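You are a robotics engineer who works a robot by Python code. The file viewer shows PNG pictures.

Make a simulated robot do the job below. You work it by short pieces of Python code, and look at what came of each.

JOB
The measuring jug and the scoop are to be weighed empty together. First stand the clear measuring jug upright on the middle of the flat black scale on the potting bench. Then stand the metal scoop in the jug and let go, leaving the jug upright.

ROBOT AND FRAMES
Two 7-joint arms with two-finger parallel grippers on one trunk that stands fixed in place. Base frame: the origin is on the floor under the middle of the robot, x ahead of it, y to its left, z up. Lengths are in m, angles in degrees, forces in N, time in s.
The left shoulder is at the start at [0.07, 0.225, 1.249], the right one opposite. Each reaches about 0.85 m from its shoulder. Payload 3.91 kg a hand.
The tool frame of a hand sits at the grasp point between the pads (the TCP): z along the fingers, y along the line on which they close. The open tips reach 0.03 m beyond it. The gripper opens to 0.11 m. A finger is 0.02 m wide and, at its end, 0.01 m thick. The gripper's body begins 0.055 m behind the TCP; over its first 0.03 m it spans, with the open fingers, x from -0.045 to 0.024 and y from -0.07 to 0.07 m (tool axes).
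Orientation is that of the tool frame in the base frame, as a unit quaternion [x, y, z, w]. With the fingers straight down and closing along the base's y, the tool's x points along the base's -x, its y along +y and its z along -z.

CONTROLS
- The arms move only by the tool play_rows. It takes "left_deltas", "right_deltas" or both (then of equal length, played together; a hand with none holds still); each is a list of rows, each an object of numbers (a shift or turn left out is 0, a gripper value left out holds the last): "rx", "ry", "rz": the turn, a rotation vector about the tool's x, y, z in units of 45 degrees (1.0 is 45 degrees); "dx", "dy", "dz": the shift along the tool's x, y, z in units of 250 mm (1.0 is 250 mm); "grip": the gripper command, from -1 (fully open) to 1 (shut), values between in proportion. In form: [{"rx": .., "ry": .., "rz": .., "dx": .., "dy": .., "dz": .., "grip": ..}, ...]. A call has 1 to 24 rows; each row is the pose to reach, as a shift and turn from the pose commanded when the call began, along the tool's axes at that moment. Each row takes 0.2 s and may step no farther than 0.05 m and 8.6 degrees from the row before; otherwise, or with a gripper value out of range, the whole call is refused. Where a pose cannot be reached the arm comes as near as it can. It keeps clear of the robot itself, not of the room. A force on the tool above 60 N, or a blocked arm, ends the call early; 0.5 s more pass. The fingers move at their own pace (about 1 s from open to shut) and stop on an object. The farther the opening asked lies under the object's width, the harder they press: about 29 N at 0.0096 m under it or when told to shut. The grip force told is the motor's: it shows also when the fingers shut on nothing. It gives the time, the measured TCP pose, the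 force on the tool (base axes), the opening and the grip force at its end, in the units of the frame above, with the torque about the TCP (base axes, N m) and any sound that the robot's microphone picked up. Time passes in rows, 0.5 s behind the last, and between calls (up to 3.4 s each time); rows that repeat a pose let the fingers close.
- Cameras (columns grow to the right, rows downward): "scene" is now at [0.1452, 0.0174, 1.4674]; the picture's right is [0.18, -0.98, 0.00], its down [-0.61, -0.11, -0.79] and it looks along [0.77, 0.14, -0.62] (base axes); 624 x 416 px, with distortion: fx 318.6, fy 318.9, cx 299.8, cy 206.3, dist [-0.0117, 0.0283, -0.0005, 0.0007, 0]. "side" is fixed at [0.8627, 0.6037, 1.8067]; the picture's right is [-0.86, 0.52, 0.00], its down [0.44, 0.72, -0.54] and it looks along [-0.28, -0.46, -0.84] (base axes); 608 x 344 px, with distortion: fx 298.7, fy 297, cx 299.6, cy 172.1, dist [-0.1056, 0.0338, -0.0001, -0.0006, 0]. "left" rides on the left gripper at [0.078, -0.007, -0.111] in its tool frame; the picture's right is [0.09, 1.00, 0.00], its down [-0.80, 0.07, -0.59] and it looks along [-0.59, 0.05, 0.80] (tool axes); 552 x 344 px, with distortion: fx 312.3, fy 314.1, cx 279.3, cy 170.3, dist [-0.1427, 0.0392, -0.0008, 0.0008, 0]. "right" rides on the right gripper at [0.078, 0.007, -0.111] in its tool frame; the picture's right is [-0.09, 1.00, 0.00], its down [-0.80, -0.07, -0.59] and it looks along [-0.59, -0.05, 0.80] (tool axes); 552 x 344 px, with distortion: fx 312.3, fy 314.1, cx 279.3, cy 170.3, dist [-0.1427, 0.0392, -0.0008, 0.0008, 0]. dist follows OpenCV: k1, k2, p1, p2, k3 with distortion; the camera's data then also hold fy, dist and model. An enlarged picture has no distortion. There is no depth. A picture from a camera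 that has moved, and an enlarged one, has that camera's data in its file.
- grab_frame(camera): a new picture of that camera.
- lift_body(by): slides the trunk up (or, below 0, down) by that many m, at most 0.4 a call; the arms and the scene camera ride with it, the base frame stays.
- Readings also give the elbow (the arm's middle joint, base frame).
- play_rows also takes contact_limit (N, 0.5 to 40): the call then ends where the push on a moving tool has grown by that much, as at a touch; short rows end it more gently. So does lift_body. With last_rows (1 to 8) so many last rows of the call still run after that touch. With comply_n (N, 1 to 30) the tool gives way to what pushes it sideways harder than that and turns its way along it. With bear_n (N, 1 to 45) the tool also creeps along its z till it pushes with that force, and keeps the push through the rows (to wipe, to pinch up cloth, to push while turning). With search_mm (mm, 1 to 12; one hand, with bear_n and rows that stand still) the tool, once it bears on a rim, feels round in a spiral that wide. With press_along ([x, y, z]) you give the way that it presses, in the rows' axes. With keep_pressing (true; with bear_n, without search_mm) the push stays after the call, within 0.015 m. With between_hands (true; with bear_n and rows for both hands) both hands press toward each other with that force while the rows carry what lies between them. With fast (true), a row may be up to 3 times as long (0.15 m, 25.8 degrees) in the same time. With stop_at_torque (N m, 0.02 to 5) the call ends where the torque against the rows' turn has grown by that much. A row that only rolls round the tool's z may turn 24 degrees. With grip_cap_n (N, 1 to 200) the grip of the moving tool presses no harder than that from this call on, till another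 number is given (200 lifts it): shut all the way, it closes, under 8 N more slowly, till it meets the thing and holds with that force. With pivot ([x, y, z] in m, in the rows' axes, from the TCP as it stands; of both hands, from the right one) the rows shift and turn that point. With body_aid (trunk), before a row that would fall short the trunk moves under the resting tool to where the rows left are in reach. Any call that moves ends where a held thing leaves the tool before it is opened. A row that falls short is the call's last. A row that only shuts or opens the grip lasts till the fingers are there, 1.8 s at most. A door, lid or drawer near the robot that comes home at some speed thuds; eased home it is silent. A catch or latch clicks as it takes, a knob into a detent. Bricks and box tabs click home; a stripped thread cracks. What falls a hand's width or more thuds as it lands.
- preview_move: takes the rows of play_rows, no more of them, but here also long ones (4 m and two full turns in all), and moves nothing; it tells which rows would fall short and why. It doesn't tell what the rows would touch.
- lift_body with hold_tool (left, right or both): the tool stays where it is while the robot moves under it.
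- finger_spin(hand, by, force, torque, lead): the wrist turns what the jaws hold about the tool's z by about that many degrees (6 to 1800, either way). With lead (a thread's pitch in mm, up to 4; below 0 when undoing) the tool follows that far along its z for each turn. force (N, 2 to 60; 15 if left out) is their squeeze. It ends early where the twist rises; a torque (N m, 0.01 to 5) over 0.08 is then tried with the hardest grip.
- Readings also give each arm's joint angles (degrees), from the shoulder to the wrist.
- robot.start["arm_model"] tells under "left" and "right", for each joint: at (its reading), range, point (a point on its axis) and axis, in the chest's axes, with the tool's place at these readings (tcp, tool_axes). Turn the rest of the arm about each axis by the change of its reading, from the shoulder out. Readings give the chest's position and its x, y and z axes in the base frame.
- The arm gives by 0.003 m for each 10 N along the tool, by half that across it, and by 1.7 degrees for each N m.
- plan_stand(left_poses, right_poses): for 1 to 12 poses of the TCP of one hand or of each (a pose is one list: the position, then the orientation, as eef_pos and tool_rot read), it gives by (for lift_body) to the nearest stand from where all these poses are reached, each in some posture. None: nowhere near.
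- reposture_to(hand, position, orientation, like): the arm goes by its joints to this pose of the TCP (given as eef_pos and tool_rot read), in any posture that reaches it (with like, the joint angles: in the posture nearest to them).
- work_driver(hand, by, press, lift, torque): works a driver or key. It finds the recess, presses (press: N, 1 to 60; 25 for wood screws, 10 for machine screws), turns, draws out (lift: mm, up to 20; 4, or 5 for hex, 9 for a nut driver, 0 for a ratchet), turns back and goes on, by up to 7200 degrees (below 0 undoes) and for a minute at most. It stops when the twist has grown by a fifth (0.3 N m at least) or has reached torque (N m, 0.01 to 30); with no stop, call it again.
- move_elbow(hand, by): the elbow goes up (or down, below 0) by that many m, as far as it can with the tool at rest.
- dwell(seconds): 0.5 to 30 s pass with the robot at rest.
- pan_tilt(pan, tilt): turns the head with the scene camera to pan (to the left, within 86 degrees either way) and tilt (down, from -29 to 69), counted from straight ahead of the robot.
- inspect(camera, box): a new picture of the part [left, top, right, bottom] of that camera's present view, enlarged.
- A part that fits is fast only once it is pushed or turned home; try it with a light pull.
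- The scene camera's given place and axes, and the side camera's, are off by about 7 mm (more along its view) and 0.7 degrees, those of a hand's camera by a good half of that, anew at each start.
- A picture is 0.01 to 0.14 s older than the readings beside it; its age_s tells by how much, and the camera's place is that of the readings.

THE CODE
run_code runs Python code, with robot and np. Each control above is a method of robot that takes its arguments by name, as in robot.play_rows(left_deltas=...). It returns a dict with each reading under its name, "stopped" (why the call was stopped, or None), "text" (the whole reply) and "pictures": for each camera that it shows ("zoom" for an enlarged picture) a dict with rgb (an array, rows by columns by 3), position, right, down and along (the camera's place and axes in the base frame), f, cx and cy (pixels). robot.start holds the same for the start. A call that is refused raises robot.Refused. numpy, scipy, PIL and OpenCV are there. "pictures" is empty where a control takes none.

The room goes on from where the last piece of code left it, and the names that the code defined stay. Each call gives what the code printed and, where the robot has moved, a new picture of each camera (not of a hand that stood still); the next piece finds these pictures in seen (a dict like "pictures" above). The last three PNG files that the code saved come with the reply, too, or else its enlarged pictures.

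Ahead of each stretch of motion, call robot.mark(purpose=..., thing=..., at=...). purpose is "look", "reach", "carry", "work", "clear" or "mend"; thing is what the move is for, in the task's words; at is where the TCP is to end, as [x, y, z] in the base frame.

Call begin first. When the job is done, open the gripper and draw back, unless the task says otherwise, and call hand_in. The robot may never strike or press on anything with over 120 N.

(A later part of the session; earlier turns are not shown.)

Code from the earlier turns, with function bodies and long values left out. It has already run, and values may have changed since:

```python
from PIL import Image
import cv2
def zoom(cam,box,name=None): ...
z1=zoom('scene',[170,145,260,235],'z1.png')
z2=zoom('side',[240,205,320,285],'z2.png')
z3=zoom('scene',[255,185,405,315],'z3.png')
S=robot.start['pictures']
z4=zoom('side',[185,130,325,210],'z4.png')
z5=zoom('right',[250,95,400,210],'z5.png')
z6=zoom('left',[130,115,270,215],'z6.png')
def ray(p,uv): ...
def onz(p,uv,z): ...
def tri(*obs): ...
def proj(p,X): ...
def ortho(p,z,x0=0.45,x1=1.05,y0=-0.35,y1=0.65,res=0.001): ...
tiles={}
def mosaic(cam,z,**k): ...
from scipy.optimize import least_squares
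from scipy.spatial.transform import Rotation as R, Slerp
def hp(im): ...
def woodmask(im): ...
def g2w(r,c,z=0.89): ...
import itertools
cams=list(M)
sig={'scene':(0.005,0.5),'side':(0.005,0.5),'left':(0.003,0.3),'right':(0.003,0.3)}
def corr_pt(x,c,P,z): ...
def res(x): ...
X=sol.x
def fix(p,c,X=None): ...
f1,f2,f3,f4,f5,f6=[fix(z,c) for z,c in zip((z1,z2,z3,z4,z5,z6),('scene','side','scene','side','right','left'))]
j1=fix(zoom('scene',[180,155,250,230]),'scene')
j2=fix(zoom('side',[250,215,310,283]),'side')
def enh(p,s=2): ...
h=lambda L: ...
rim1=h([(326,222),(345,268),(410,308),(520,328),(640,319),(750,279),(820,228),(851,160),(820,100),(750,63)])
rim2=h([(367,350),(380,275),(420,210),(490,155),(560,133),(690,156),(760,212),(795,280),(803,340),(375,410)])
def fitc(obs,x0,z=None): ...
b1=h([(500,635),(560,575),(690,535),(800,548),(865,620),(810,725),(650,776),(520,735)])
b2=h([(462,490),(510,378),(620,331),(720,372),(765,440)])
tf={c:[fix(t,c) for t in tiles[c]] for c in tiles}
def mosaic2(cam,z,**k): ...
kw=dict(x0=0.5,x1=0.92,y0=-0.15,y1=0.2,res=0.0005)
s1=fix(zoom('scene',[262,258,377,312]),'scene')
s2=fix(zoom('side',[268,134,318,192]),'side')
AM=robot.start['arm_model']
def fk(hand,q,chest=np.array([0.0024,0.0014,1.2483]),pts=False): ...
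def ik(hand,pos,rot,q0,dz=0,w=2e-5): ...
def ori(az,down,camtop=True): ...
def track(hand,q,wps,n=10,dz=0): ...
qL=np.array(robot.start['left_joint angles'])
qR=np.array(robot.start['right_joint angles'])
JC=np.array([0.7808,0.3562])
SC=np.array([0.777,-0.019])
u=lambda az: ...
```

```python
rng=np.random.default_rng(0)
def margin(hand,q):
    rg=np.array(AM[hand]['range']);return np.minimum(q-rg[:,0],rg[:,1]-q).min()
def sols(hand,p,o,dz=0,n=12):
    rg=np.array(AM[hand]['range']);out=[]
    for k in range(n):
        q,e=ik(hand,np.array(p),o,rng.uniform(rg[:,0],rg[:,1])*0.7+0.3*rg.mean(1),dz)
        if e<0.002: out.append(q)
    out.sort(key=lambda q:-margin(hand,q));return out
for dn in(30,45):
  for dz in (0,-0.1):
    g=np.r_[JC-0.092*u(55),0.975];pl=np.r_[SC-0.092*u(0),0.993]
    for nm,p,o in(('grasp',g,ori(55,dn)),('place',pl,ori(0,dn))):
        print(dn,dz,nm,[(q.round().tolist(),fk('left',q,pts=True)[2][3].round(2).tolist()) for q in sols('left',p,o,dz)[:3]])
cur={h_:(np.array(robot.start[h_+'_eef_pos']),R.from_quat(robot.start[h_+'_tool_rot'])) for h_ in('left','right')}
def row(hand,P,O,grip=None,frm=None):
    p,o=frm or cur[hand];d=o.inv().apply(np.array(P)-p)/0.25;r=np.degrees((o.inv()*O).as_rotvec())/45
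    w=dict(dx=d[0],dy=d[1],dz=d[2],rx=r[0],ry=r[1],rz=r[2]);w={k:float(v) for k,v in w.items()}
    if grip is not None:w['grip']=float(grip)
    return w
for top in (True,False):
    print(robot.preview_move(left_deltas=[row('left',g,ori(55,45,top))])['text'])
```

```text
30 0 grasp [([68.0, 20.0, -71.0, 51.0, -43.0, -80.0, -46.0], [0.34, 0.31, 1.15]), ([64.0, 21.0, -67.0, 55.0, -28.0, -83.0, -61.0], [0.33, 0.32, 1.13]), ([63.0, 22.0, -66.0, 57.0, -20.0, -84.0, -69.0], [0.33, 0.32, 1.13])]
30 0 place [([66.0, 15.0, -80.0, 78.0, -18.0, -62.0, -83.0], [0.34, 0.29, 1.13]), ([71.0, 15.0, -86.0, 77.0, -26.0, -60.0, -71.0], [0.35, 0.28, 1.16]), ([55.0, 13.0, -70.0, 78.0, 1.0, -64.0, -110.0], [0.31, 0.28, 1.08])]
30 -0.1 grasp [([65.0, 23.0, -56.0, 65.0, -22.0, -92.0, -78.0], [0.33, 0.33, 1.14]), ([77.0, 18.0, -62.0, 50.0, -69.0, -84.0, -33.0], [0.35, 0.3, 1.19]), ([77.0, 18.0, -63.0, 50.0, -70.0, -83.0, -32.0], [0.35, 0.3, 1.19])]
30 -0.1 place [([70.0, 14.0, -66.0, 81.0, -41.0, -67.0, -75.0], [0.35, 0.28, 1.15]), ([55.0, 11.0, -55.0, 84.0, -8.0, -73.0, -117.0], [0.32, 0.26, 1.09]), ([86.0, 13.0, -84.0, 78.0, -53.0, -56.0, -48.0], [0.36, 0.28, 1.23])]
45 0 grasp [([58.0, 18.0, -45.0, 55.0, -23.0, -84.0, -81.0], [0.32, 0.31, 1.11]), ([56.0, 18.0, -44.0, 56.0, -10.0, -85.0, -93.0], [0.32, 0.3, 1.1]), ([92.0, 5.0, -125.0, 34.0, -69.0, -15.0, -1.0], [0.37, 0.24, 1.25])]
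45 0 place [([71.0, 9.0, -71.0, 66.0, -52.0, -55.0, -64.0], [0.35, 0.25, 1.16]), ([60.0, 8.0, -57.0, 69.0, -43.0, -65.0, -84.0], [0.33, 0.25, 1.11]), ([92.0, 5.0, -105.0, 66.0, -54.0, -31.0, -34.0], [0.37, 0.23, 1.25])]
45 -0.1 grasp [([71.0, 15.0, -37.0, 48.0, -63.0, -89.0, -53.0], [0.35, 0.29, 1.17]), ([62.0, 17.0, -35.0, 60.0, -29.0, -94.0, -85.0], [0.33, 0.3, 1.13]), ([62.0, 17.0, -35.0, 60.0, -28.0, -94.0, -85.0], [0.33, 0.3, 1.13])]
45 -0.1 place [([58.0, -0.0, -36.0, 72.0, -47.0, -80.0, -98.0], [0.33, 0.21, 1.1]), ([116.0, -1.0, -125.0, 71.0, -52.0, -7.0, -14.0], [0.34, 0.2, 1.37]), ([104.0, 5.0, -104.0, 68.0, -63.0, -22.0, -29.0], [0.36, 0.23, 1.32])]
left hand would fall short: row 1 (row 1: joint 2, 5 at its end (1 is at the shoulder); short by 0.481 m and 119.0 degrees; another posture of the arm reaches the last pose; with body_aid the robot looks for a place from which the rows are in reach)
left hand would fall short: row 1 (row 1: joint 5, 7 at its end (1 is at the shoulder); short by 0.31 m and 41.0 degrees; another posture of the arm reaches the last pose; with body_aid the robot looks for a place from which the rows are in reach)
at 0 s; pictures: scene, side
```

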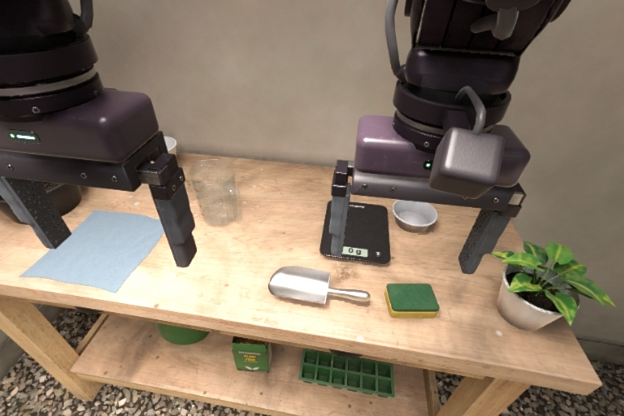

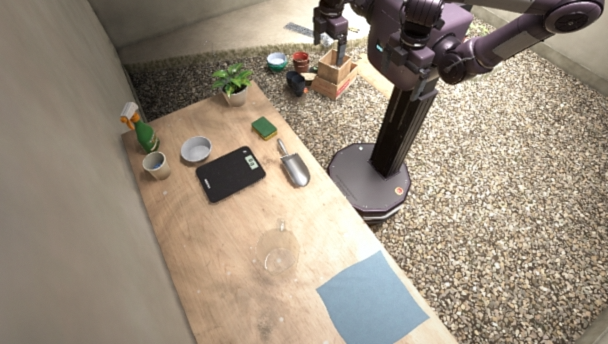

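```python
pre=np.array([0.63,0.19,1.13]);Og=ori(55,40)
g=np.r_[JC-0.092*u(55),0.975]
for q0 in ([80,15,-85,65,-35,-55,-30],[70,20,-60,65,-30,-75,-55],[95,15,-110,65,-45,-35,-5]):
    q,e=ik('left',pre,Og,np.array(q0,float));print(q.round(),e)
    print([fk('left',qL+(q-qL)*t)[0].round(2).tolist() for t in np.linspace(0,1,9)])
    print(track('left',q,[(g,Og),(g+[0,0,0.07],Og),(np.r_[SC-0.092*u(-20),1.05],ori(-20,40)),(np.r_[SC-0.092*u(-20),0.993],ori(-20,40))]))
sg=np.array([0.559,-0.022,0.911])
for dn in(60,65):
  for az in(0,20,40):
    print(dn,az,track('right',qR,[(sg+[0,-0.04,0.1],ori(86,dn,False)),(sg,ori(86,dn,False)),(sg+[0,0,0.1],ori(86,dn,False)),([0.777,-0.019,1.27],ori(az,90-dn)),([0.777,-0.019,1.095],ori(az,90-dn))]))
print(robot.preview_move(right_deltas=[row('right',sg+[0,-0.04,0.1],ori(86,60,False)),row('right',sg,ori(86,60,False)),row('right',sg+[0,0,0.1],ori(86,60,False)),row('right',[0.777,-0.019,1.27],ori(20,30)),row('right',[0.777,-0.019,1.095],ori(20,30))])['text'])
```

```text
[  57.   20.  -48.   89.   -0. -115. -101.] 0.0069240281798783575
[[0.31, 0.21, 1.29], [0.4, 0.27, 1.32], [0.48, 0.34, 1.35], [0.55, 0.41, 1.35], [0.6, 0.46, 1.32], [0.65, 0.47, 1.26], [0.68, 0.42, 1.2], [0.68, 0.32, 1.15], [0.63, 0.19, 1.13]]
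[([56.0, 19.0, -51.0, 58.0, 1.0, -85.0, -98.0], np.float64(0.0), np.float64(0.0)), ([59.0, 20.0, -47.0, 63.0, -1.0, -91.0, -102.0], np.float64(0.0), np.float64(0.0)), ([44.0, 7.0, -28.0, 81.0, -39.0, -62.0, -128.0], np.float64(0.0), np.float64(0.0)), ([41.0, 10.0, -35.0, 79.0, -30.0, -55.0, -131.0], np.float64(0.0), np.float64(0.0))]
[  57.   20.  -48.   89.   -0. -115. -101.] 0.0069239207448081935
[[0.31, 0.21, 1.29], [0.4, 0.27, 1.32], [0.48, 0.34, 1.35], [0.55, 0.41, 1.35], [0.6, 0.46, 1.32], [0.65, 0.47, 1.26], [0.68, 0.42, 1.2], [0.68, 0.32, 1.15], [0.63, 0.19, 1.13]]
[([56.0, 19.0, -51.0, 58.0, 1.0, -85.0, -98.0], np.float64(0.0), np.float64(0.0)), ([59.0, 20.0, -47.0, 63.0, -1.0, -91.0, -102.0], np.float64(0.0), np.float64(0.0)), ([44.0, 7.0, -28.0, 81.0, -39.0, -62.0, -128.0], np.float64(0.0), np.float64(0.0)), ([41.0, 10.0, -35.0, 79.0, -30.0, -55.0, -131.0], np.float64(0.0), np.float64(0.0))]
[ 124.    0. -135.   74.  -84.    1.   27.] 1.4267181046227024e-05
[[0.31, 0.21, 1.29], [0.34, 0.3, 1.31], [0.38, 0.36, 1.26], [0.43, 0.35, 1.19], [0.47, 0.27, 1.12], [0.5, 0.18, 1.06], [0.51, 0.13, 1.02], [0.56, 0.14, 1.03], [0.63, 0.19, 1.13]]
[([96.0, -1.0, -147.0, 39.0, -65.0, -3.0, 13.0], np.float64(0.0), np.float64(0.0)), ([104.0, 1.0, -144.0, 45.0, -69.0, -2.0, 11.0], np.float64(0.0), np.float64(0.0)), ([120.0, 7.0, -143.0, 84.0, -19.0, -10.0, -27.0], np.float64(0.0), np.float64(0.0)), ([113.0, 5.0, -145.0, 81.0, -16.0, -14.0, -28.0], np.float64(0.0), np.float64(0.0))]
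60 0 [([116.0, 28.0, -134.0, 90.0, -27.0, 34.0, 79.0], np.float64(0.0), np.float64(0.0)), ([103.0, 20.0, -134.0, 81.0, -21.0, 26.0, 79.0], np.float64(0.0), np.float64(0.0)), ([115.0, 23.0, -131.0, 88.0, -27.0, 32.0, 83.0], np.float64(0.0), np.float64(0.0)), ([131.0, -9.0, -147.0, 56.0, -35.0, 10.0, -10.0], np.float64(0.0), np.float64(0.0)), ([115.0, -8.0, -147.0, 60.0, -31.0, -10.0, -9.0], np.float64(0.0), np.float64(0.0))]
60 20 [([116.0, 28.0, -134.0, 90.0, -27.0, 34.0, 79.0], np.float64(0.0), np.float64(0.0)), ([103.0, 20.0, -134.0, 81.0, -21.0, 26.0, 79.0], np.float64(0.0), np.float64(0.0)), ([115.0, 23.0, -131.0, 88.0, -27.0, 32.0, 83.0], np.float64(0.0), np.float64(0.0)), ([132.0, 2.0, -147.0, 62.0, -15.0, 12.0, -24.0], np.float64(0.0), np.float64(0.0)), ([115.0, 3.0, -147.0, 66.0, -10.0, -6.0, -29.0], np.float64(0.0), np.float64(0.0))]
60 40 [([116.0, 28.0, -134.0, 90.0, -27.0, 34.0, 79.0], np.float64(0.0), np.float64(0.0)), ([103.0, 20.0, -134.0, 81.0, -21.0, 26.0, 79.0], np.float64(0.0), np.float64(0.0)), ([115.0, 23.0, -131.0, 88.0, -27.0, 32.0, 83.0], np.float64(0.0), np.float64(0.0)), ([127.0, 8.0, -147.0, 56.0, 3.0, 25.0, -36.0], np.float64(0.0), np.float64(0.0)), ([111.0, 9.0, -147.0, 59.0, 8.0, 10.0, -45.0], np.float64(0.0), np.float64(0.0))]
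65 0 [([118.0, 24.0, -135.0, 89.0, -30.0, 34.0, 80.0], np.float64(0.0), np.float64(0.0)), ([104.0, 16.0, -135.0, 81.0, -25.0, 26.0, 80.0], np.float64(0.0), np.float64(0.0)), ([116.0, 19.0, -132.0, 86.0, -31.0, 33.0, 84.0], np.float64(0.0), np.float64(0.0)), ([132.0, -8.0, -147.0, 60.0, -33.0, 2.0, -8.0], np.float64(0.0), np.float64(0.0)), ([114.0, -8.0, -147.0, 62.0, -31.0, -17.0, -8.0], np.float64(0.0), np.float64(0.0))]
65 20 [([118.0, 24.0, -135.0, 89.0, -30.0, 34.0, 80.0], np.float64(0.0), np.float64(0.0)), ([104.0, 16.0, -135.0, 81.0, -25.0, 26.0, 80.0], np.float64(0.0), np.float64(0.0)), ([116.0, 19.0, -132.0, 86.0, -31.0, 33.0, 84.0], np.float64(0.0), np.float64(0.0)), ([132.0, 3.0, -147.0, 66.0, -12.0, 4.0, -24.0], np.float64(0.0), np.float64(0.0)), ([115.0, 4.0, -147.0, 68.0, -6.0, -13.0, -31.0], np.float64(0.0), np.float64(0.0))]
65 40 [([118.0, 24.0, -135.0, 89.0, -30.0, 34.0, 80.0], np.float64(0.0), np.float64(0.0)), ([104.0, 16.0, -135.0, 81.0, -25.0, 26.0, 80.0], np.float64(0.0), np.float64(0.0)), ([116.0, 19.0, -132.0, 86.0, -31.0, 33.0, 84.0], np.float64(0.0), np.float64(0.0)), ([127.0, 10.0, -147.0, 60.0, 7.0, 19.0, -37.0], np.float64(0.0), np.float64(0.0)), ([110.0, 11.0, -147.0, 61.0, 13.0, 5.0, -47.0], np.float64(0.0), np.float64(0.0))]
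every row is in reach
at 0 s; pictures: scene, side
```

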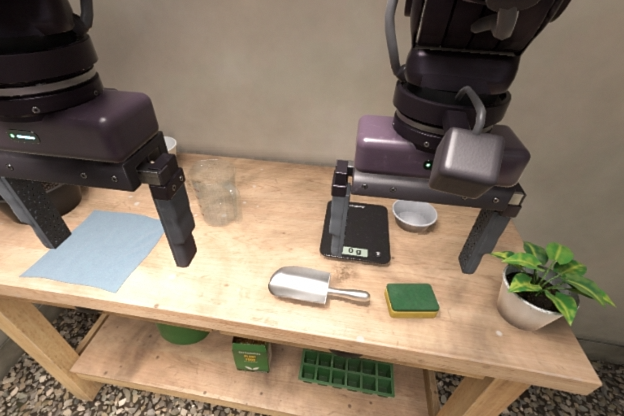

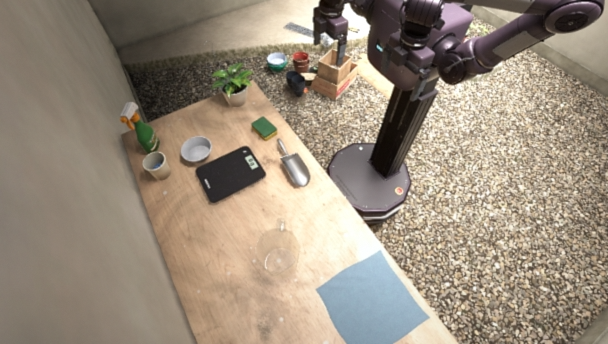

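```python
for pre,az,dn in (([0.65,0.21,1.12],40,45),([0.66,0.20,1.11],55,45),([0.66,0.21,1.11],45,45)):
    Og=ori(55,45);print(pre,az,dn)
    ss=sols('left',pre,ori(az,dn),n=20);last=[]
    for q in ss:
        if any(abs(q-l).max()<20 for l in last):continue
        last.append(q)
        P=np.array([fk('left',qL+(q-qL)*t)[0] for t in np.linspace(0,1,21)]);d=P[-1]-P[0];d/=np.linalg.norm(d)
        print(' ',q.round(),round(margin('left',q)),'dev',np.linalg.norm(np.cross(P-P[0],d),axis=1).max().round(2),'minz',P[:,2].min().round(2),'elbow',fk('left',q,pts=True)[2][3].round(2))
        print('     ',[a[0] for a in track('left',q,[(g,Og),(g+[0,0,0.07],Og),(np.r_[SC-0.092*u(-10),0.993],ori(-10,45))],n=5)])
```

```text
[0.65, 0.21, 1.12] 40 45
  [ 126.   12. -134.   83.  -71.   -4.   13.] 13 dev 0.16 minz 1.04 elbow [0.32 0.28 1.41]
      [[96.0, 1.0, -145.0, 38.0, -64.0, 1.0, 10.0], [105.0, 2.0, -143.0, 43.0, -69.0, 3.0, 8.0], [112.0, -1.0, -140.0, 75.0, -31.0, -10.0, -17.0]]
  [  50.   20.  -35.   92.    0. -106. -119.] 9 dev 0.3 minz 1.12 elbow [0.3  0.32 1.08]
      [[54.0, 17.0, -44.0, 56.0, 6.0, -85.0, -107.0], [58.0, 17.0, -41.0, 61.0, 4.0, -92.0, -111.0], [42.0, 4.0, -36.0, 77.0, -20.0, -67.0, -131.0]]
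  [  48.   15.  -25.   91.  -26. -107. -102.] 8 dev 0.29 minz 1.12 elbow [0.3  0.29 1.07]
      [[56.0, 18.0, -44.0, 56.0, -14.0, -85.0, -89.0], [59.0, 18.0, -38.0, 60.0, -17.0, -92.0, -92.0], [50.0, 9.0, -44.0, 75.0, -35.0, -63.0, -110.0]]
  [  49.    7.  -14.   86.  -56. -110.  -82.] 5 dev 0.29 minz 1.11 elbow [0.31 0.26 1.07]
      [[61.0, 18.0, -46.0, 52.0, -35.0, -82.0, -69.0], [63.0, 17.0, -37.0, 56.0, -41.0, -90.0, -72.0], [58.0, 13.0, -55.0, 73.0, -44.0, -56.0, -92.0]]
[0.66, 0.2, 1.11] 55 45
  [  59.   17.  -47.   80.    9. -112. -110.] 3 dev 0.35 minz 1.11 elbow [0.32 0.3  1.11]
      [[54.0, 16.0, -44.0, 56.0, 9.0, -85.0, -110.0], [58.0, 17.0, -42.0, 61.0, 7.0, -92.0, -113.0], [42.0, 4.0, -36.0, 77.0, -18.0, -67.0, -134.0]]
  [  55.   13.  -34.   79.  -21. -112.  -90.] 3 dev 0.33 minz 1.11 elbow [0.32 0.28 1.1 ]
      [[57.0, 18.0, -44.0, 56.0, -17.0, -85.0, -87.0], [59.0, 18.0, -38.0, 60.0, -20.0, -92.0, -90.0], [50.0, 10.0, -45.0, 75.0, -36.0, -62.0, -108.0]]
  [ 117.    2. -132.   64.  -82.    0.   19.] 2 dev 0.18 minz 0.99 elbow [0.34 0.22 1.38]
      [[96.0, 1.0, -143.0, 38.0, -65.0, -0.0, 9.0], [104.0, 3.0, -142.0, 43.0, -69.0, 2.0, 7.0], [112.0, -0.0, -139.0, 75.0, -31.0, -10.0, -18.0]]
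  [  55.    7.  -24.   76.  -45. -115.  -73.] 0 dev 0.33 minz 1.1 elbow [0.32 0.26 1.09]
      [[61.0, 18.0, -46.0, 52.0, -36.0, -82.0, -69.0], [63.0, 17.0, -38.0, 56.0, -41.0, -90.0, -71.0], [59.0, 13.0, -56.0, 73.0, -44.0, -56.0, -92.0]]
[0.66, 0.21, 1.11] 45 45
  [  53.   19.  -40.   87.    4. -106. -116.] 9 dev 0.32 minz 1.11 elbow [0.31 0.31 1.09]
      [[54.0, 16.0, -44.0, 56.0, 7.0, -85.0, -108.0], [58.0, 17.0, -42.0, 61.0, 5.0, -92.0, -112.0], [42.0, 4.0, -36.0, 77.0, -19.0, -67.0, -133.0]]
  [  51.   15.  -29.   86.  -26. -107.  -96.] 8 dev 0.3 minz 1.11 elbow [0.31 0.29 1.08]
      [[57.0, 18.0, -44.0, 56.0, -17.0, -85.0, -87.0], [59.0, 18.0, -38.0, 60.0, -20.0, -92.0, -90.0], [50.0, 10.0, -45.0, 75.0, -36.0, -62.0, -108.0]]
  [  51.   10.  -20.   82.  -48. -109.  -80.] 6 dev 0.3 minz 1.1 elbow [0.31 0.27 1.08]
      [[60.0, 18.0, -46.0, 52.0, -33.0, -83.0, -71.0], [62.0, 17.0, -37.0, 56.0, -38.0, -91.0, -74.0], [57.0, 13.0, -54.0, 73.0, -43.0, -57.0, -94.0]]
  [ 115.   14. -121.   73.  -82.  -14.   10.] 2 dev 0.19 minz 1.03 elbow [0.34 0.28 1.37]
      [[93.0, 4.0, -130.0, 35.0, -68.0, -11.0, 1.0], [101.0, 6.0, -128.0, 39.0, -74.0, -9.0, 0.0], [106.0, 5.0, -129.0, 74.0, -37.0, -15.0, -27.0]]
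  [ 128.    2. -147.   79.  -64.    7.   22.] 0 dev 0.19 minz 1.0 elbow [0.31 0.22 1.42]
      [[97.0, -0.0, -147.0, 39.0, -64.0, 3.0, 12.0], [105.0, 2.0, -145.0, 44.0, -68.0, 5.0, 9.0], [113.0, -2.0, -142.0, 76.0, -29.0, -9.0, -15.0]]
at 0 s; pictures: none, as the robot has not moved
```

```python
pre=np.array([0.645,0.21,1.125]);Op=ori(40,45)
robot.mark(purpose='reach',thing='clear measuring jug',at=g.round(3).tolist())
r=robot.reposture_to(hand='left',position=pre.tolist(),orientation=Op.as_quat().tolist(),like=[126,14,-132,84,-72,-6,11])
print(r['text'])
```

```text
time_s: 6.0
left_eef_pos: [0.6447, 0.2102, 1.125]
left_tool_rot: [0.869, 0.317, 0.358, -0.131]
left_ft_force: [0.0, -0.1, 0.8]
left_wrist_torque: [-0.01, 0.02, 0.01]
left_width: 0.1099
left_gripper_force: 0.0
left_joint angles: [125.2, 15.6, -129.2, 84.8, -75.8, -7.6, 12.7]
left_elbow: [0.3159, 0.2917, 1.4085]
right_eef_pos: [0.3737, -0.037, 1.2616]
right_tool_rot: [0.002, 1.0, 0.0, -0.001]
right_ft_force: [-0.1, 0.1, -0.1]
right_wrist_torque: [0.0, -0.03, 0.03]
right_width: 0.1102
right_gripper_force: 0.0
right_joint angles: [150.8, 17.9, -106.7, 103.5, -81.6, 56.6, 171.2]
right_elbow: [0.2171, -0.3002, 1.4996]
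trunk travel left (down, up): [-0.744, 0.196]
chest position: [0.0052, -0.0003, 1.2489]
chest axes: [[1.0, 0.0, -0.0041], [0.0, 1.0, -0.0003], [0.0041, 0.0003, 1.0]]
head pan, tilt: [10.2, 37.9]
at 6 s; pictures: scene, left, side
```

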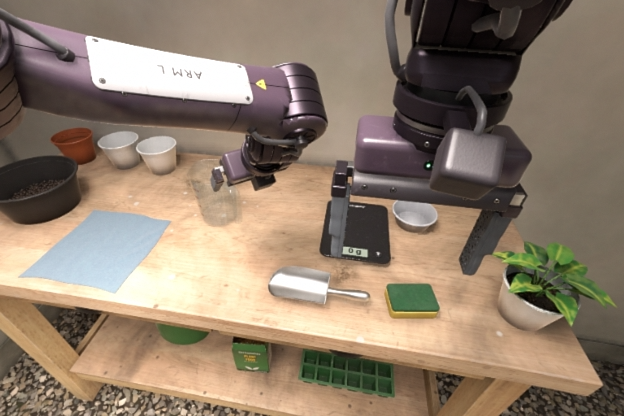

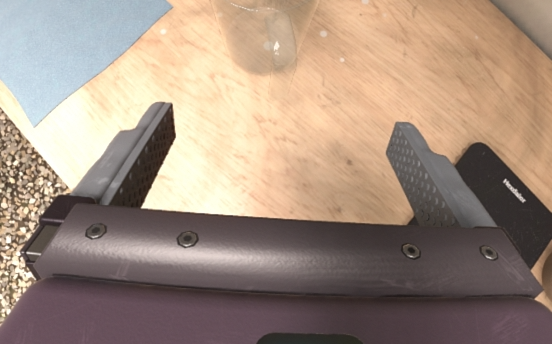

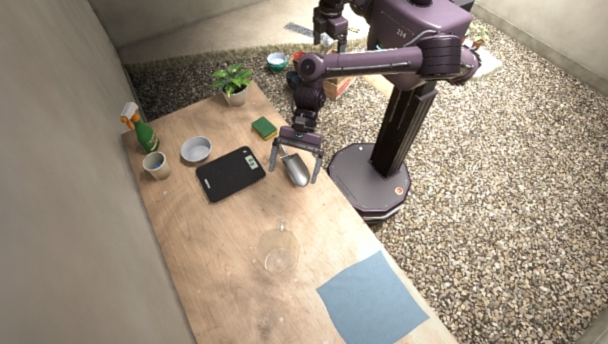

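```python
cur['left']=(pre.copy(),Op)
def circ(c,r,z,n=40): return np.array([np.r_[c+r*u(a),z] for a in np.linspace(0,360,n,endpoint=False)])
def jugpts(c,az,z0=0.884):
    n=u(az+90);P=[circ(c,0.05,z0),circ(c,0.0586,z0+0.1436)]
    for s in(-1,1):P.append(np.array([np.r_[c-0.092*u(az)+s*0.0105*n,z0+z] for z in np.arange(0.03,0.111,0.01)]))
    return np.vstack(P)
def over(p,P,name,e=True,s=2):
    im=enh(p,s) if e else cv2.resize(p['rgb'],None,fx=s,fy=s,interpolation=cv2.INTER_CUBIC)
    if P is not None:
        for a,b in proj(p,P):
            if abs(a)<5000 and abs(b)<5000: cv2.circle(im,(int(round((a+.5)*s-.5)),int(round((b+.5)*s-.5))),2,(255,0,0),-1)
    Image.fromarray(im).save(name)
l1=fix(zoom('left',[200,0,350,95]),'left')
spots=np.array([onz(j2,uv,0.8835) for uv in h([(599,458),(351,463),(319,330),(96,593),(765,659)])])
over(l1,np.vstack([jugpts(JC,55),spots]),'a.png')
Og=ori(55,45);g=np.r_[JC-0.094*u(55),0.975]
print(robot.preview_move(left_deltas=[row('left',g-0.06*Og.apply([0,0,1]),Og),row('left',g,Og),row('left',g+[0,0,0.06],Og),row('left',np.r_[SC-0.094*u(0),1.04],ori(0,45)),row('left',np.r_[SC-0.094*u(0),0.99],ori(0,45))])['text'])
```

```text
every row is in reach
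at 6 s; pictures: scene, side, a.png
```

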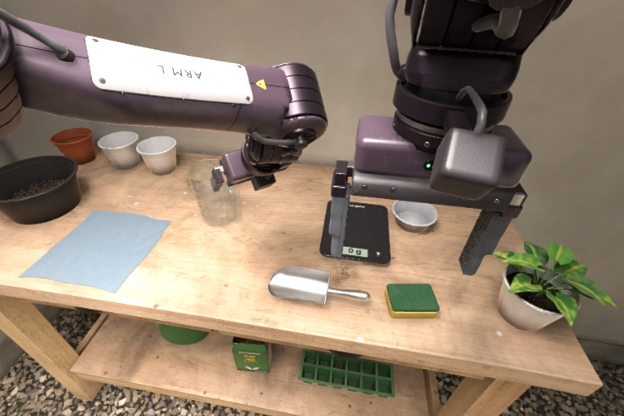

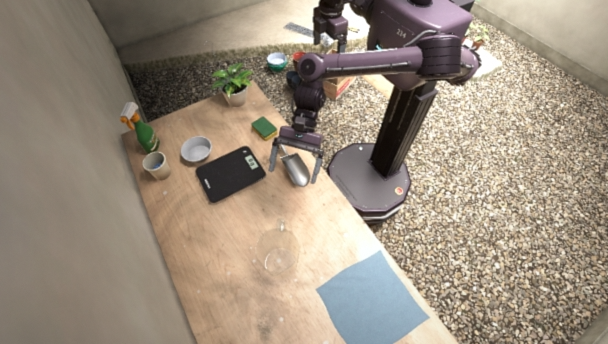

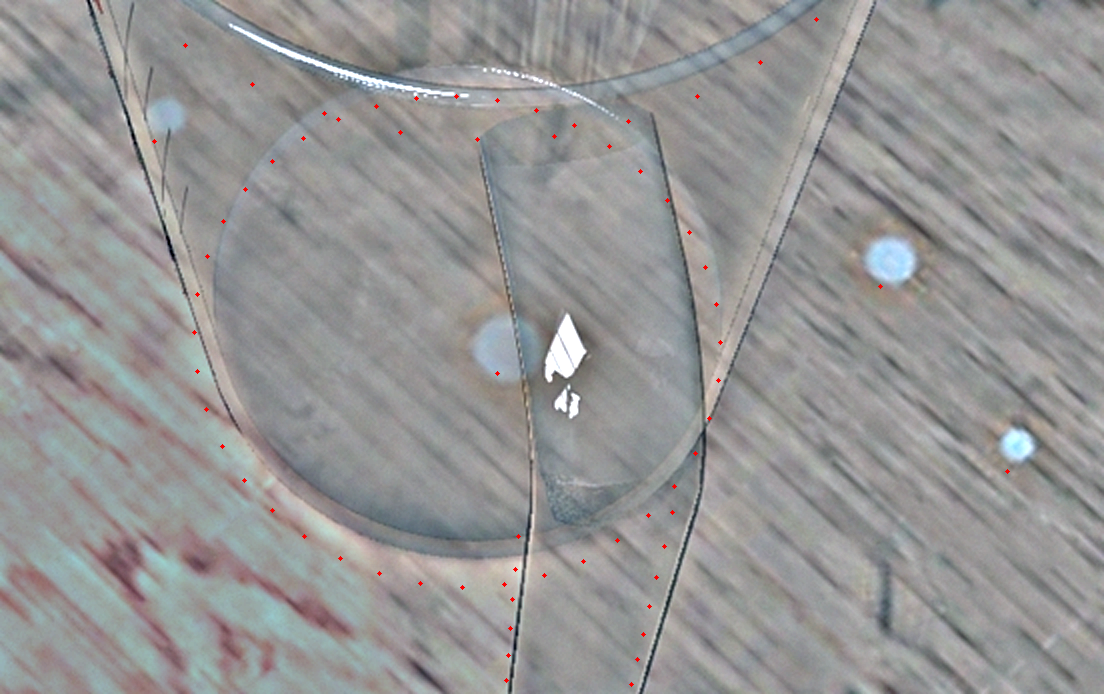

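```python
def fingerpts(hand,w=0.11):
    p,o=cur[hand];return p+o.apply(np.array([[x,s*w/2,0.03] for s in(-1,1) for x in(0.01,-0.01)]))
ims=[];FZ={}
for hand,bs in(('left',([140,92,200,152],[370,110,430,170])),('right',([135,105,195,165],[365,88,425,148]))):
    rowi=[]
    for i,b in enumerate(bs):
        p=zoom(hand,b);FZ[hand,i]=p;over(p,fingerpts(hand),'t.png',e=False,s=1);rowi.append(np.array(Image.open('t.png')))
    ims.append(np.hstack(rowi))
Image.fromarray(np.vstack(ims)).save('t.png')
def taketiles(cam,xs,ys,w=130,h_=85):
    H,W=S[cam]['rgb'].shape[:2]
    return [zoom(cam,[x,y,min(x+w,W),min(y+h_,H)]) for x in xs for y in ys]
views=[(c,tiles[c]) for c in cams]
views.append(('left',taketiles('left',range(0,450,110),(0,70,130))))
```

```text
at 6 s; pictures: t.png
```

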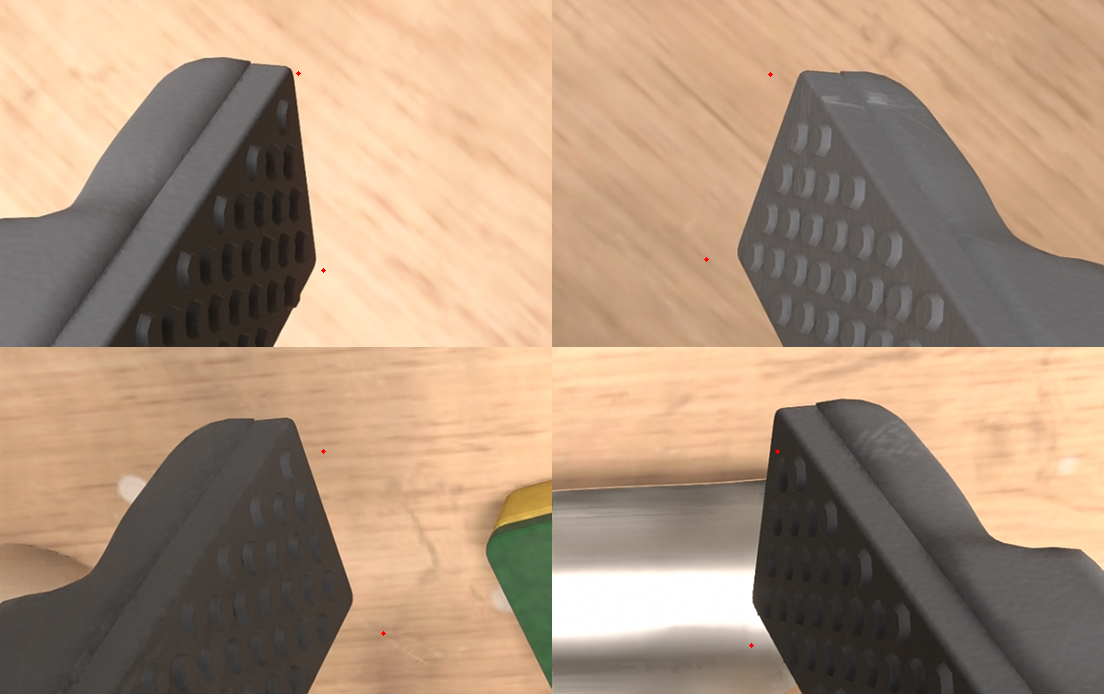

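```python
fobs=[]
for hand,o in (('left',[(293,66),(316,261),(803-552,69),(737-552,253)]),('right',[(292,416-347),(354,600-347),(776-552,408-347),(752-552,603-347)])):
    P=fingerpts(hand,0.111)
    for k in range(4): fobs.append((hand,FZ[hand,k//2],o[k],P[k]))
def build(vs,z):
    Ms=[]
    for c,T in vs:
        out=None
        for t in T:
            im,m=ortho(t,z)
            if out is None: out=np.zeros_like(im)
            out[m]=im[m]
        Ms.append(out)
    return Ms
def domatch(vs,z=0.886):
    Ms=build(vs,z);G=[hp(m) for m in Ms]
    Wm=[cv2.erode(cv2.morphologyEx(woodmask(m),cv2.MORPH_CLOSE,np.ones((5,5))),np.ones((45,45))) for m in Ms];grp={}
    for a,b in itertools.combinations(range(len(vs)),2):
        L=[]
        for r in range(45,556,25):
            for c in range(45,956,25):
                if not(Wm[a][r,c] and Wm[b][r,c]):continue
                s=cv2.matchTemplate(G[b][r-42:r+43,c-42:c+43],G[a][r-20:r+21,c-20:c+21],cv2.TM_CCOEFF_NORMED);_,mx,_,(j,i)=cv2.minMaxLoc(s)
                if mx>0.7 and 0<i<44 and 0<j<44:
                    di=.5*(s[i-1,j]-s[i+1,j])/(s[i-1,j]-2*s[i,j]+s[i+1,j]);dj=.5*(s[i,j-1]-s[i,j+1])/(s[i,j-1]-2*s[i,j]+s[i,j+1])
                    L.append((g2w(r,c,z),g2w(r+i+di-22,c+j+dj-22,z)))
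        if len(L)>4:grp[a,b]=(np.array([l[0] for l in L]),np.array([l[1] for l in L]))
    return grp
def Bm(p):return np.stack([p['right'],p['down'],p['along']],1)
def vcorr(x,k):
    c,T=views[k];i=cams.index(c);A=Bm(T[0])@Bm(S[c]).T;e=x[25+6*k:31+6*k]
    return A@x[6*i:6*i+3]+e[:3],R.from_rotvec(A@x[6*i+3:6*i+6]+e[3:])
def vfix(p,k):
    dt,dr=vcorr(X,k);q=dict(p);q['position']=views[k][1][0]['position']+dt
    for a in('right','down','along'):q[a]=dr.apply(np.array(views[k][1][0][a]))
    return q
def bundle(grp):
    def cp(x,k,P):
        dt,dr=vcorr(x,k);o=views[k][1][0]['position'];d=dr.apply(P-o);o=o+dt
        return o+d*((x[24]-o[2])/d[:,2])[:,None]
    def res(x):
        out=[]
        for (a,b),(P,Q) in grp.items():
            e=((cp(x,a,P)-cp(x,b,Q))[:,:2]/0.0005).ravel();out.append(np.sign(e)*np.sqrt(np.log1p(e*e)))
        for i,c in enumerate(cams):
            out.append(x[6*i:6*i+3]/sig[c][0]);out.append(x[6*i+3:6*i+6]/np.radians(sig[c][1]))
        for k in range(len(views)):
            e=x[25+6*k:31+6*k];out.append(e[:3]/0.0012);out.append(e[3:]/np.radians(0.12))
        for hand,p,uv,P in fobs:
            o,d=ray(fix(p,hand,x),uv);out.append(np.cross(P-o,d)/0.0008)
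        return np.concatenate(out)
    x0=np.zeros(25+6*len(views));x0[:len(X)]=X
    s=least_squares(res,x0,x_scale=0.001,max_nfev=40);x=s.x
    for i,c in enumerate(cams):print(c,x[6*i:6*i+3].round(4),np.degrees(x[6*i+3:6*i+6]).round(2))
    print('z',x[24],np.sqrt(np.linalg.inv(s.jac.T@s.jac)[24,24]),x[25:].reshape(-1,6).round(4))
    return x
grp=domatch(views);print({k:len(v[0]) for k,v in grp.items()});X=bundle(grp)
j1=vfix(j1,0);j2=vfix(j2,1);l1=vfix(l1,4)
rim3=h([(200,3),(300,53),(400,85),(500,97),(600,90),(700,61),(800,8)])
rr=fitc([(j1,rim1),(j2,rim2),(l1,rim3)],[0.78,0.36,0.06,1.03]);print('rim',rr)
JC=rr[0][:2]
for z in(0.98,0.99,1.0):
    a,b=onz(l1,h([(533,490)])[0],z),onz(l1,h([(704,450)])[0],z);m=(a+b)[:2]/2
    print(z,a.round(4),b.round(4),np.linalg.norm(a-b),np.linalg.norm(JC-m),np.degrees(np.arctan2(*(JC-m)[::-1])))
print('handle bottom',tri((j1,h([(888,750)])[0]),(j2,h([(638,168)])[0])))
over(l1,jugpts(JC,55,X[24]),'a.png');over(j1,jugpts(JC,55,X[24]),'b.png')
```

```text
{(0, 1): 234, (0, 2): 65, (0, 3): 104, (0, 4): 98, (1, 2): 78, (1, 3): 117, (1, 4): 104, (2, 3): 57, (2, 4): 10, (3, 4): 25}
scene [ 0.0053  0.0072 -0.0034] [-0.52  0.72 -0.36]
side [ 0.0025 -0.0008 -0.0038] [-0.09 -0.02 -0.34]
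right [0.0043 0.0013 0.0006] [-0.    0.15 -0.16]
left [ 0.0018 -0.0022 -0.0024] [ 0.25 -0.12  0.25]
z 0.8799478579230199 0.0017923534847395374 [[ 0.0003  0.0004 -0.0002 -0.0005  0.0007 -0.0004]
 [ 0.0001 -0.     -0.0002 -0.0001 -0.     -0.0003]
 [ 0.0002  0.0002  0.0006 -0.0001  0.0005 -0.0003]
 [-0.0002 -0.001  -0.0001 -0.0003  0.0006  0.0011]
 [-0.0005  0.0004 -0.0001 -0.0004  0.0007 -0.0006]]
rim (array([0.7854, 0.3565, 0.0587, 1.0248]), np.float64(0.0006))
0.98 [0.7289 0.2916 0.98  ] [0.7503 0.279  0.98  ] 0.024843198700253158 0.08465650261530853 57.26846497621674
0.99 [0.725  0.2884 0.99  ] [0.7456 0.2763 0.99  ] 0.0239420033674509 0.0894846947955611 55.96843919367835
1.0 [0.7211 0.2852 1.    ] [0.7409 0.2736 1.    ] 0.023040808034648638 0.09435422815925121 54.802049552007915
handle bottom (array([0.7319, 0.2813, 0.9093]), [0.0005, 0.0005])
at 6 s; pictures: a.png, b.png
```

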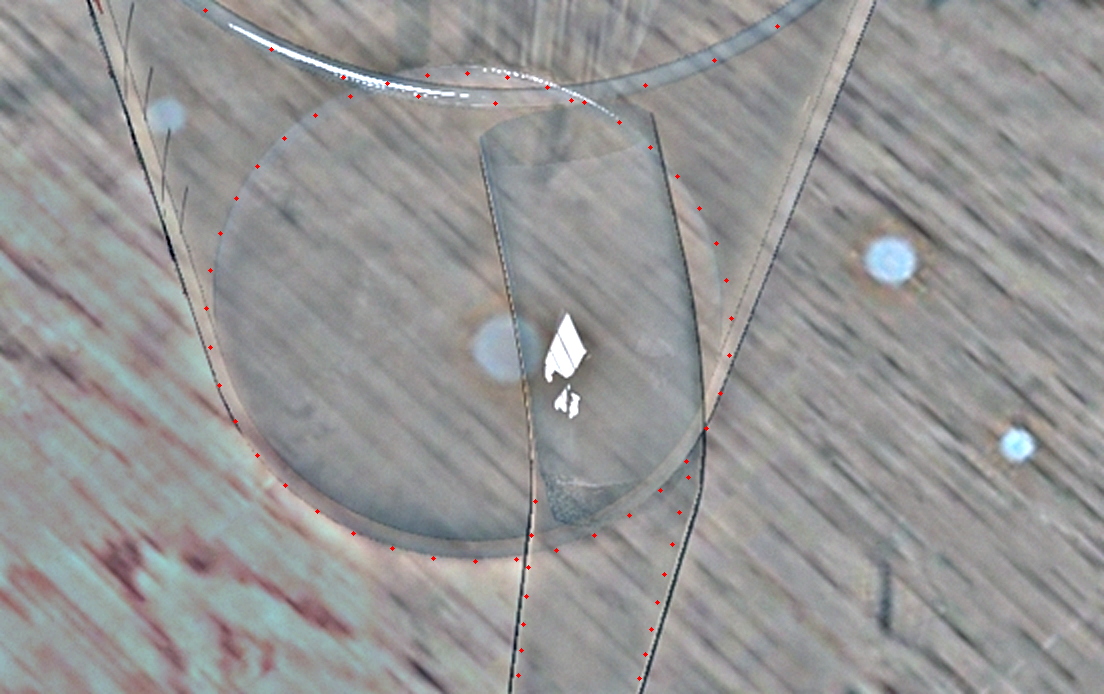

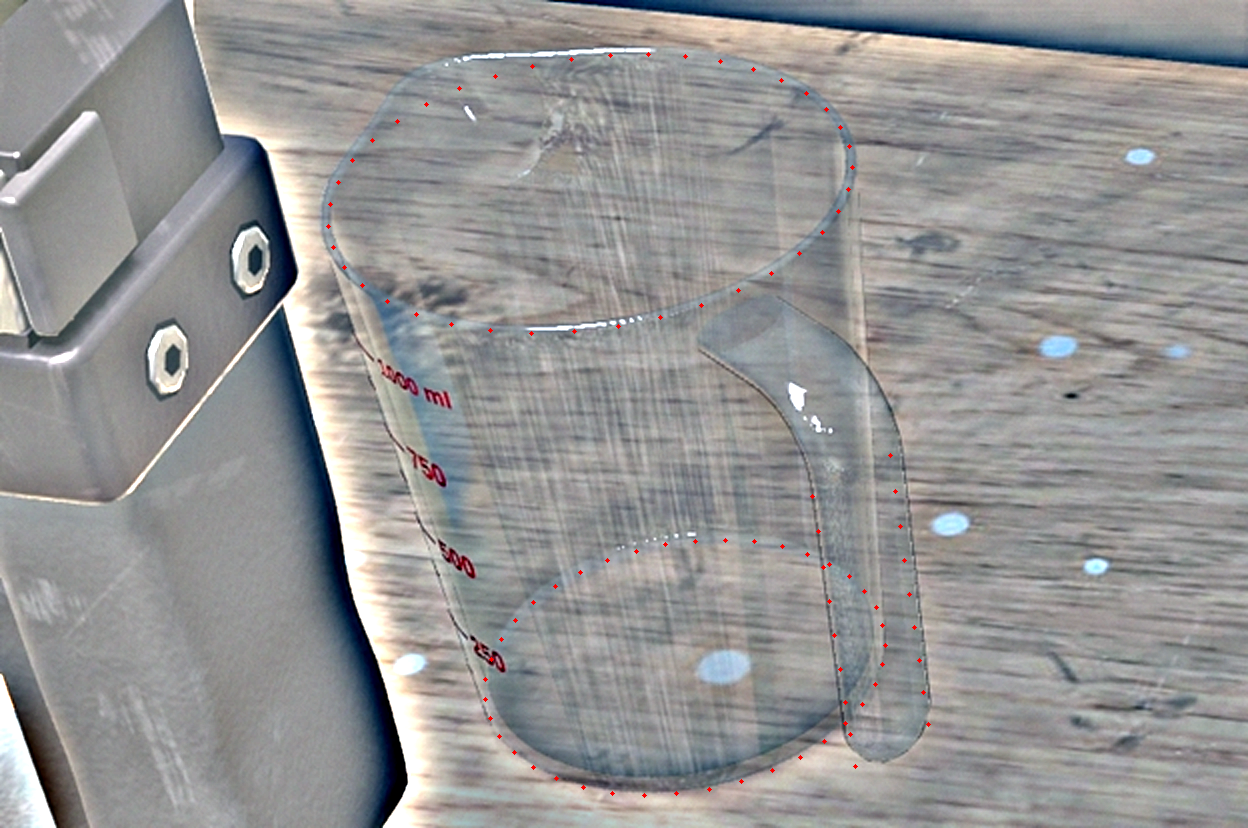

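```python
from scipy.interpolate import PchipInterpolator
gw=lambda w:1-2*w/0.11
def plan(hand,wps,step=0.03,astep=6.0,nmin=2):
    p,o=cur[hand];P=[p]+[np.array(w[0],float) for w in wps];O=[o]+[w[1] for w in wps]
    s=np.r_[0,np.cumsum([max(np.linalg.norm(P[i+1]-P[i])/step,np.degrees((O[i].inv()*O[i+1]).magnitude())/astep,1e-3) for i in range(len(wps))])]
    f=PchipInterpolator(s,np.array(P));sl=Slerp(s,R.concatenate(O));n=max(nmin,int(np.ceil(s[-1]+1.5)))
    v=np.minimum(1,np.minimum(np.arange(1,n+1),np.arange(n,0,-1))/2.6);t=np.minimum(np.cumsum(v)/v.sum()*s[-1],s[-1])
    return [(f(a),sl(a)) for a in t]
def go(hand,wps,grip=None,step=0.03,astep=6.0,dry=False,**k):
    L=plan(hand,wps,step,astep);rows=[row(hand,p,o,grip) for p,o in L]
    if dry: print(len(rows),robot.preview_move(**{hand+'_deltas':rows})['text']);return
    r=robot.play_rows(**{hand+'_deltas':rows},**k);upd(hand,r,L[-1]);return r
def upd(hand,r,aim):
    m=(np.array(r[hand+'_eef_pos']),R.from_quat(r[hand+'_tool_rot']))
    cur[hand]=m if (r['stopped'] or np.linalg.norm(m[0]-aim[0])>0.004) else aim
    print(r['stopped'],{k.replace(hand+'_',''):np.round(v,4).tolist() for k,v in r.items() if k.startswith(hand+'_')},'aim',np.round(aim[0],4),'t',r['time_s'])
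    ex=[l for l in r['text'].split('\n') if not l.startswith(('left_','right_','time_s','trunk travel','chest','head pan'))]
    if ex:print(ex)
def grip(hand,gv,n=1,**k):
    r=robot.play_rows(**{hand+'_deltas':[{'grip':gv}]*n},**k);upd(hand,r,cur[hand]);return r
Og=ori(55.5,45);g=np.r_[JC-0.093*u(55.5),0.968]
robot.mark(purpose='reach',thing='clear measuring jug',at=g.round(3).tolist())
r=go('left',[(g-0.06*Og.apply([0,0,1]),Og),(g,Og)],grip=gw(0.06),step=0.025)
l2=fix(zoom('left',[170,40,390,215]),'left');over(l2,jugpts(JC,55.5,X[24]),'a.png',e=False)
```

```text
None {'eef_pos': [0.7334, 0.2792, 0.9683], 'tool_rot': [0.817, 0.431, 0.338, -0.179], 'ft_force': [-1.0, -0.2, 0.4], 'wrist_torque': [-0.02, 0.0, 0.0], 'width': 0.0607, 'gripper_force': 0.2, 'joint angles': [92.0, 3.4, -128.8, 32.9, -68.8, -12.1, 0.9], 'elbow': [0.3713, 0.2286, 1.2443]} aim [0.7327 0.2799 0.968 ] t 9.1
["left joints allow a turn about the tool's z of: [180.0, -360.0]"]
at 9 s; pictures: scene, left, side, a.png
```

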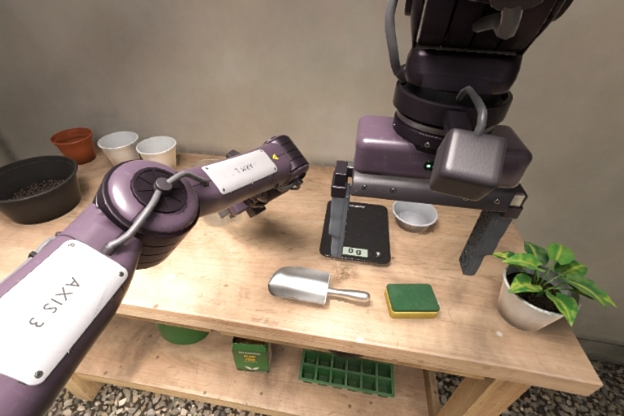

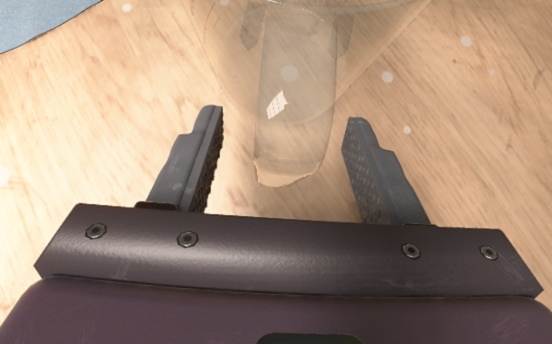

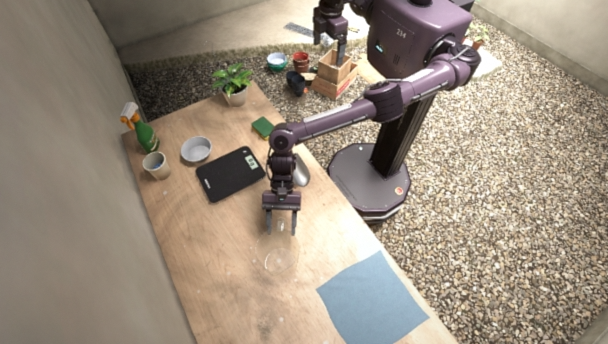

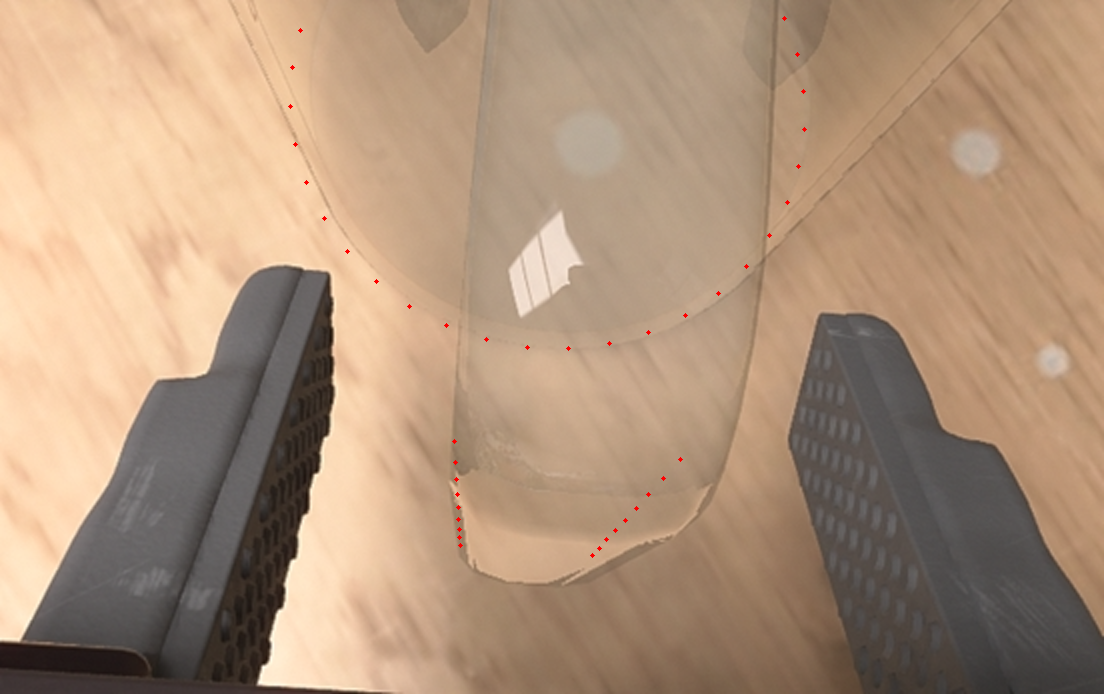

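```python
r=grip('left',1.0)
l2=fix(zoom('left',[170,0,420,215]),'left');over(l2,jugpts(JC,55.5,X[24]),'a.png',e=False)
```

```text
None {'eef_pos': [0.7327, 0.2794, 0.9686], 'tool_rot': [0.818, 0.432, 0.337, -0.179], 'ft_force': [0.4, 0.1, 1.0], 'mean force': [0.14, 0.22, 0.27], 'wrist_torque': [-0.04, -0.01, 0.02], 'width': 0.0215, 'gripper_force': 29.2, 'joint angles': [92.1, 3.5, -128.8, 32.9, -68.9, -12.1, 0.8], 'elbow': [0.3699, 0.2278, 1.2451]} aim [0.7327 0.2799 0.968 ] t 10.3
["left joints allow a turn about the tool's z of: [180.0, -360.0]"]
at 10 s; pictures: scene, left, side, a.png
```

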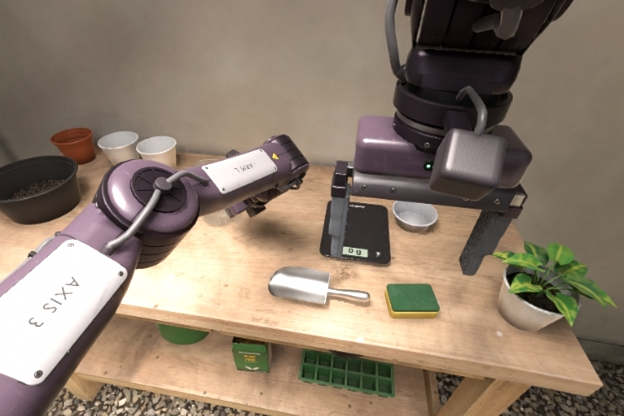

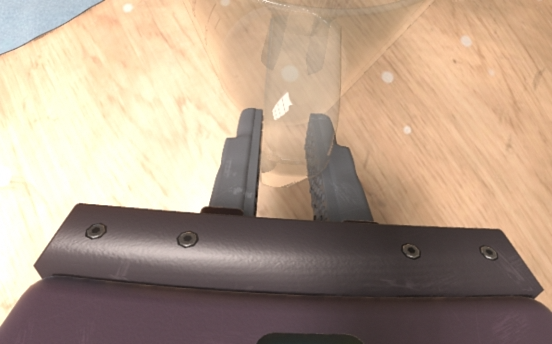

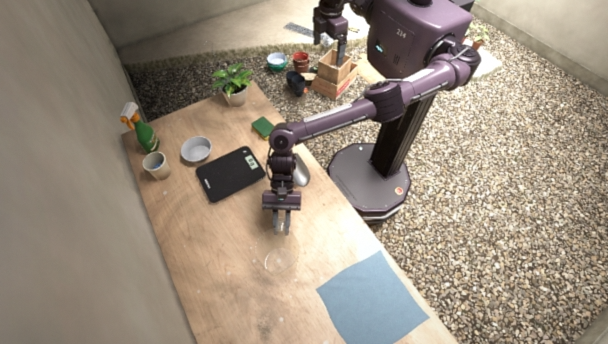

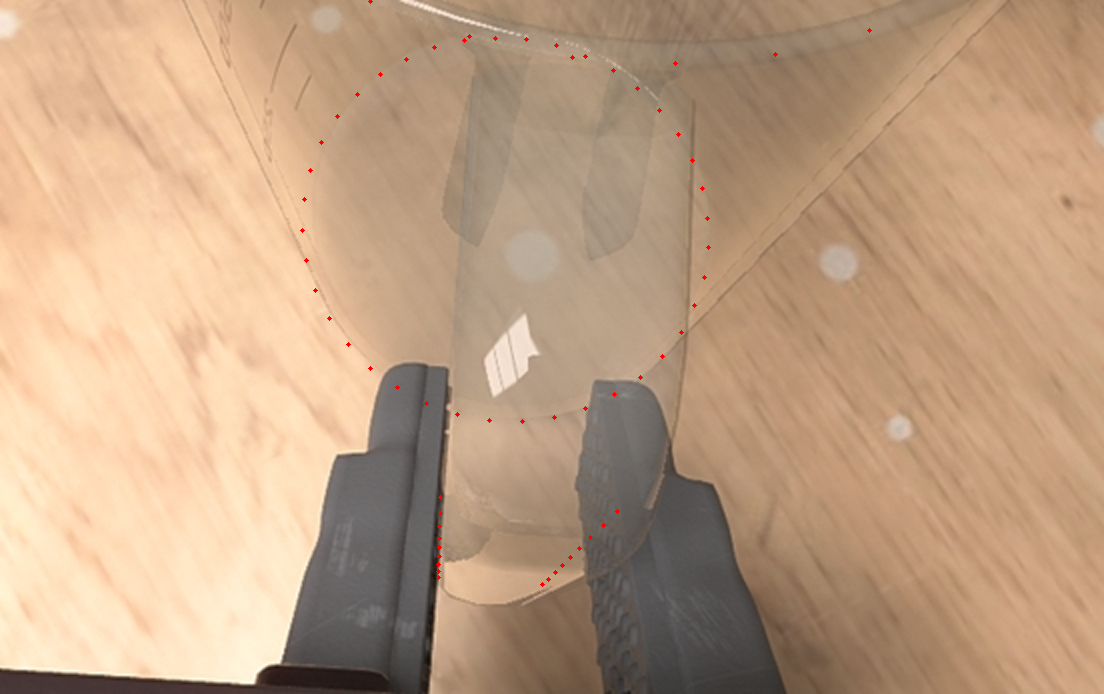

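```python
def refix(P,k,old):
    # a point measured with the first calibration, carried to the new one
    uv=proj(old,P)[0];return (vfix(old,k),uv)
zs=tri((vfix(z3,0),(378,208)),(vfix(z4,1),(296,148)),(vfix(z5,2),(218,281)),(vfix(z6,3),(153,278)));print(zs,tri((vfix(z3,0),(398,68)),(vfix(z4,1),(103,231))))
ZS=0.8985
c0=np.array([0.7755,-0.019,0.902])
print(onz(*refix(c0,0,f3),ZS),onz(*refix(c0,1,f4),ZS))
SC=(onz(*refix(c0,0,f3),ZS)+onz(*refix(c0,1,f4),ZS))[:2]/2+[0.002,0]
AZ=-30;Opl=ori(AZ,45);pl=np.r_[SC-0.0935*u(AZ),0.968+ZS-0.880];print(SC,pl)
W=[(g+[-0.004,-0.004,0.05],Og),((g+pl)/2+[-0.005,0,0.06],ori(12,45)),(pl+[0,0.004,0.045],Opl),(pl+[0,0,0.015],Opl)]
go('left',W,dry=True)
```

```text
(array([ 0.6961, -0.0096,  0.8988]), [0.0006, 0.0009, 0.0005, 0.0006]) (array([ 0.8699, -0.0192,  0.8975]), [0.0006, 0.0006])
[ 0.7800973  -0.01953891  0.8985    ] [ 0.77960802 -0.01967011  0.8985    ]
[ 0.78185266 -0.01960451] [0.70087928 0.02714549 0.9865    ]
19 every row is in reach
at 10 s; pictures: scene, side
```

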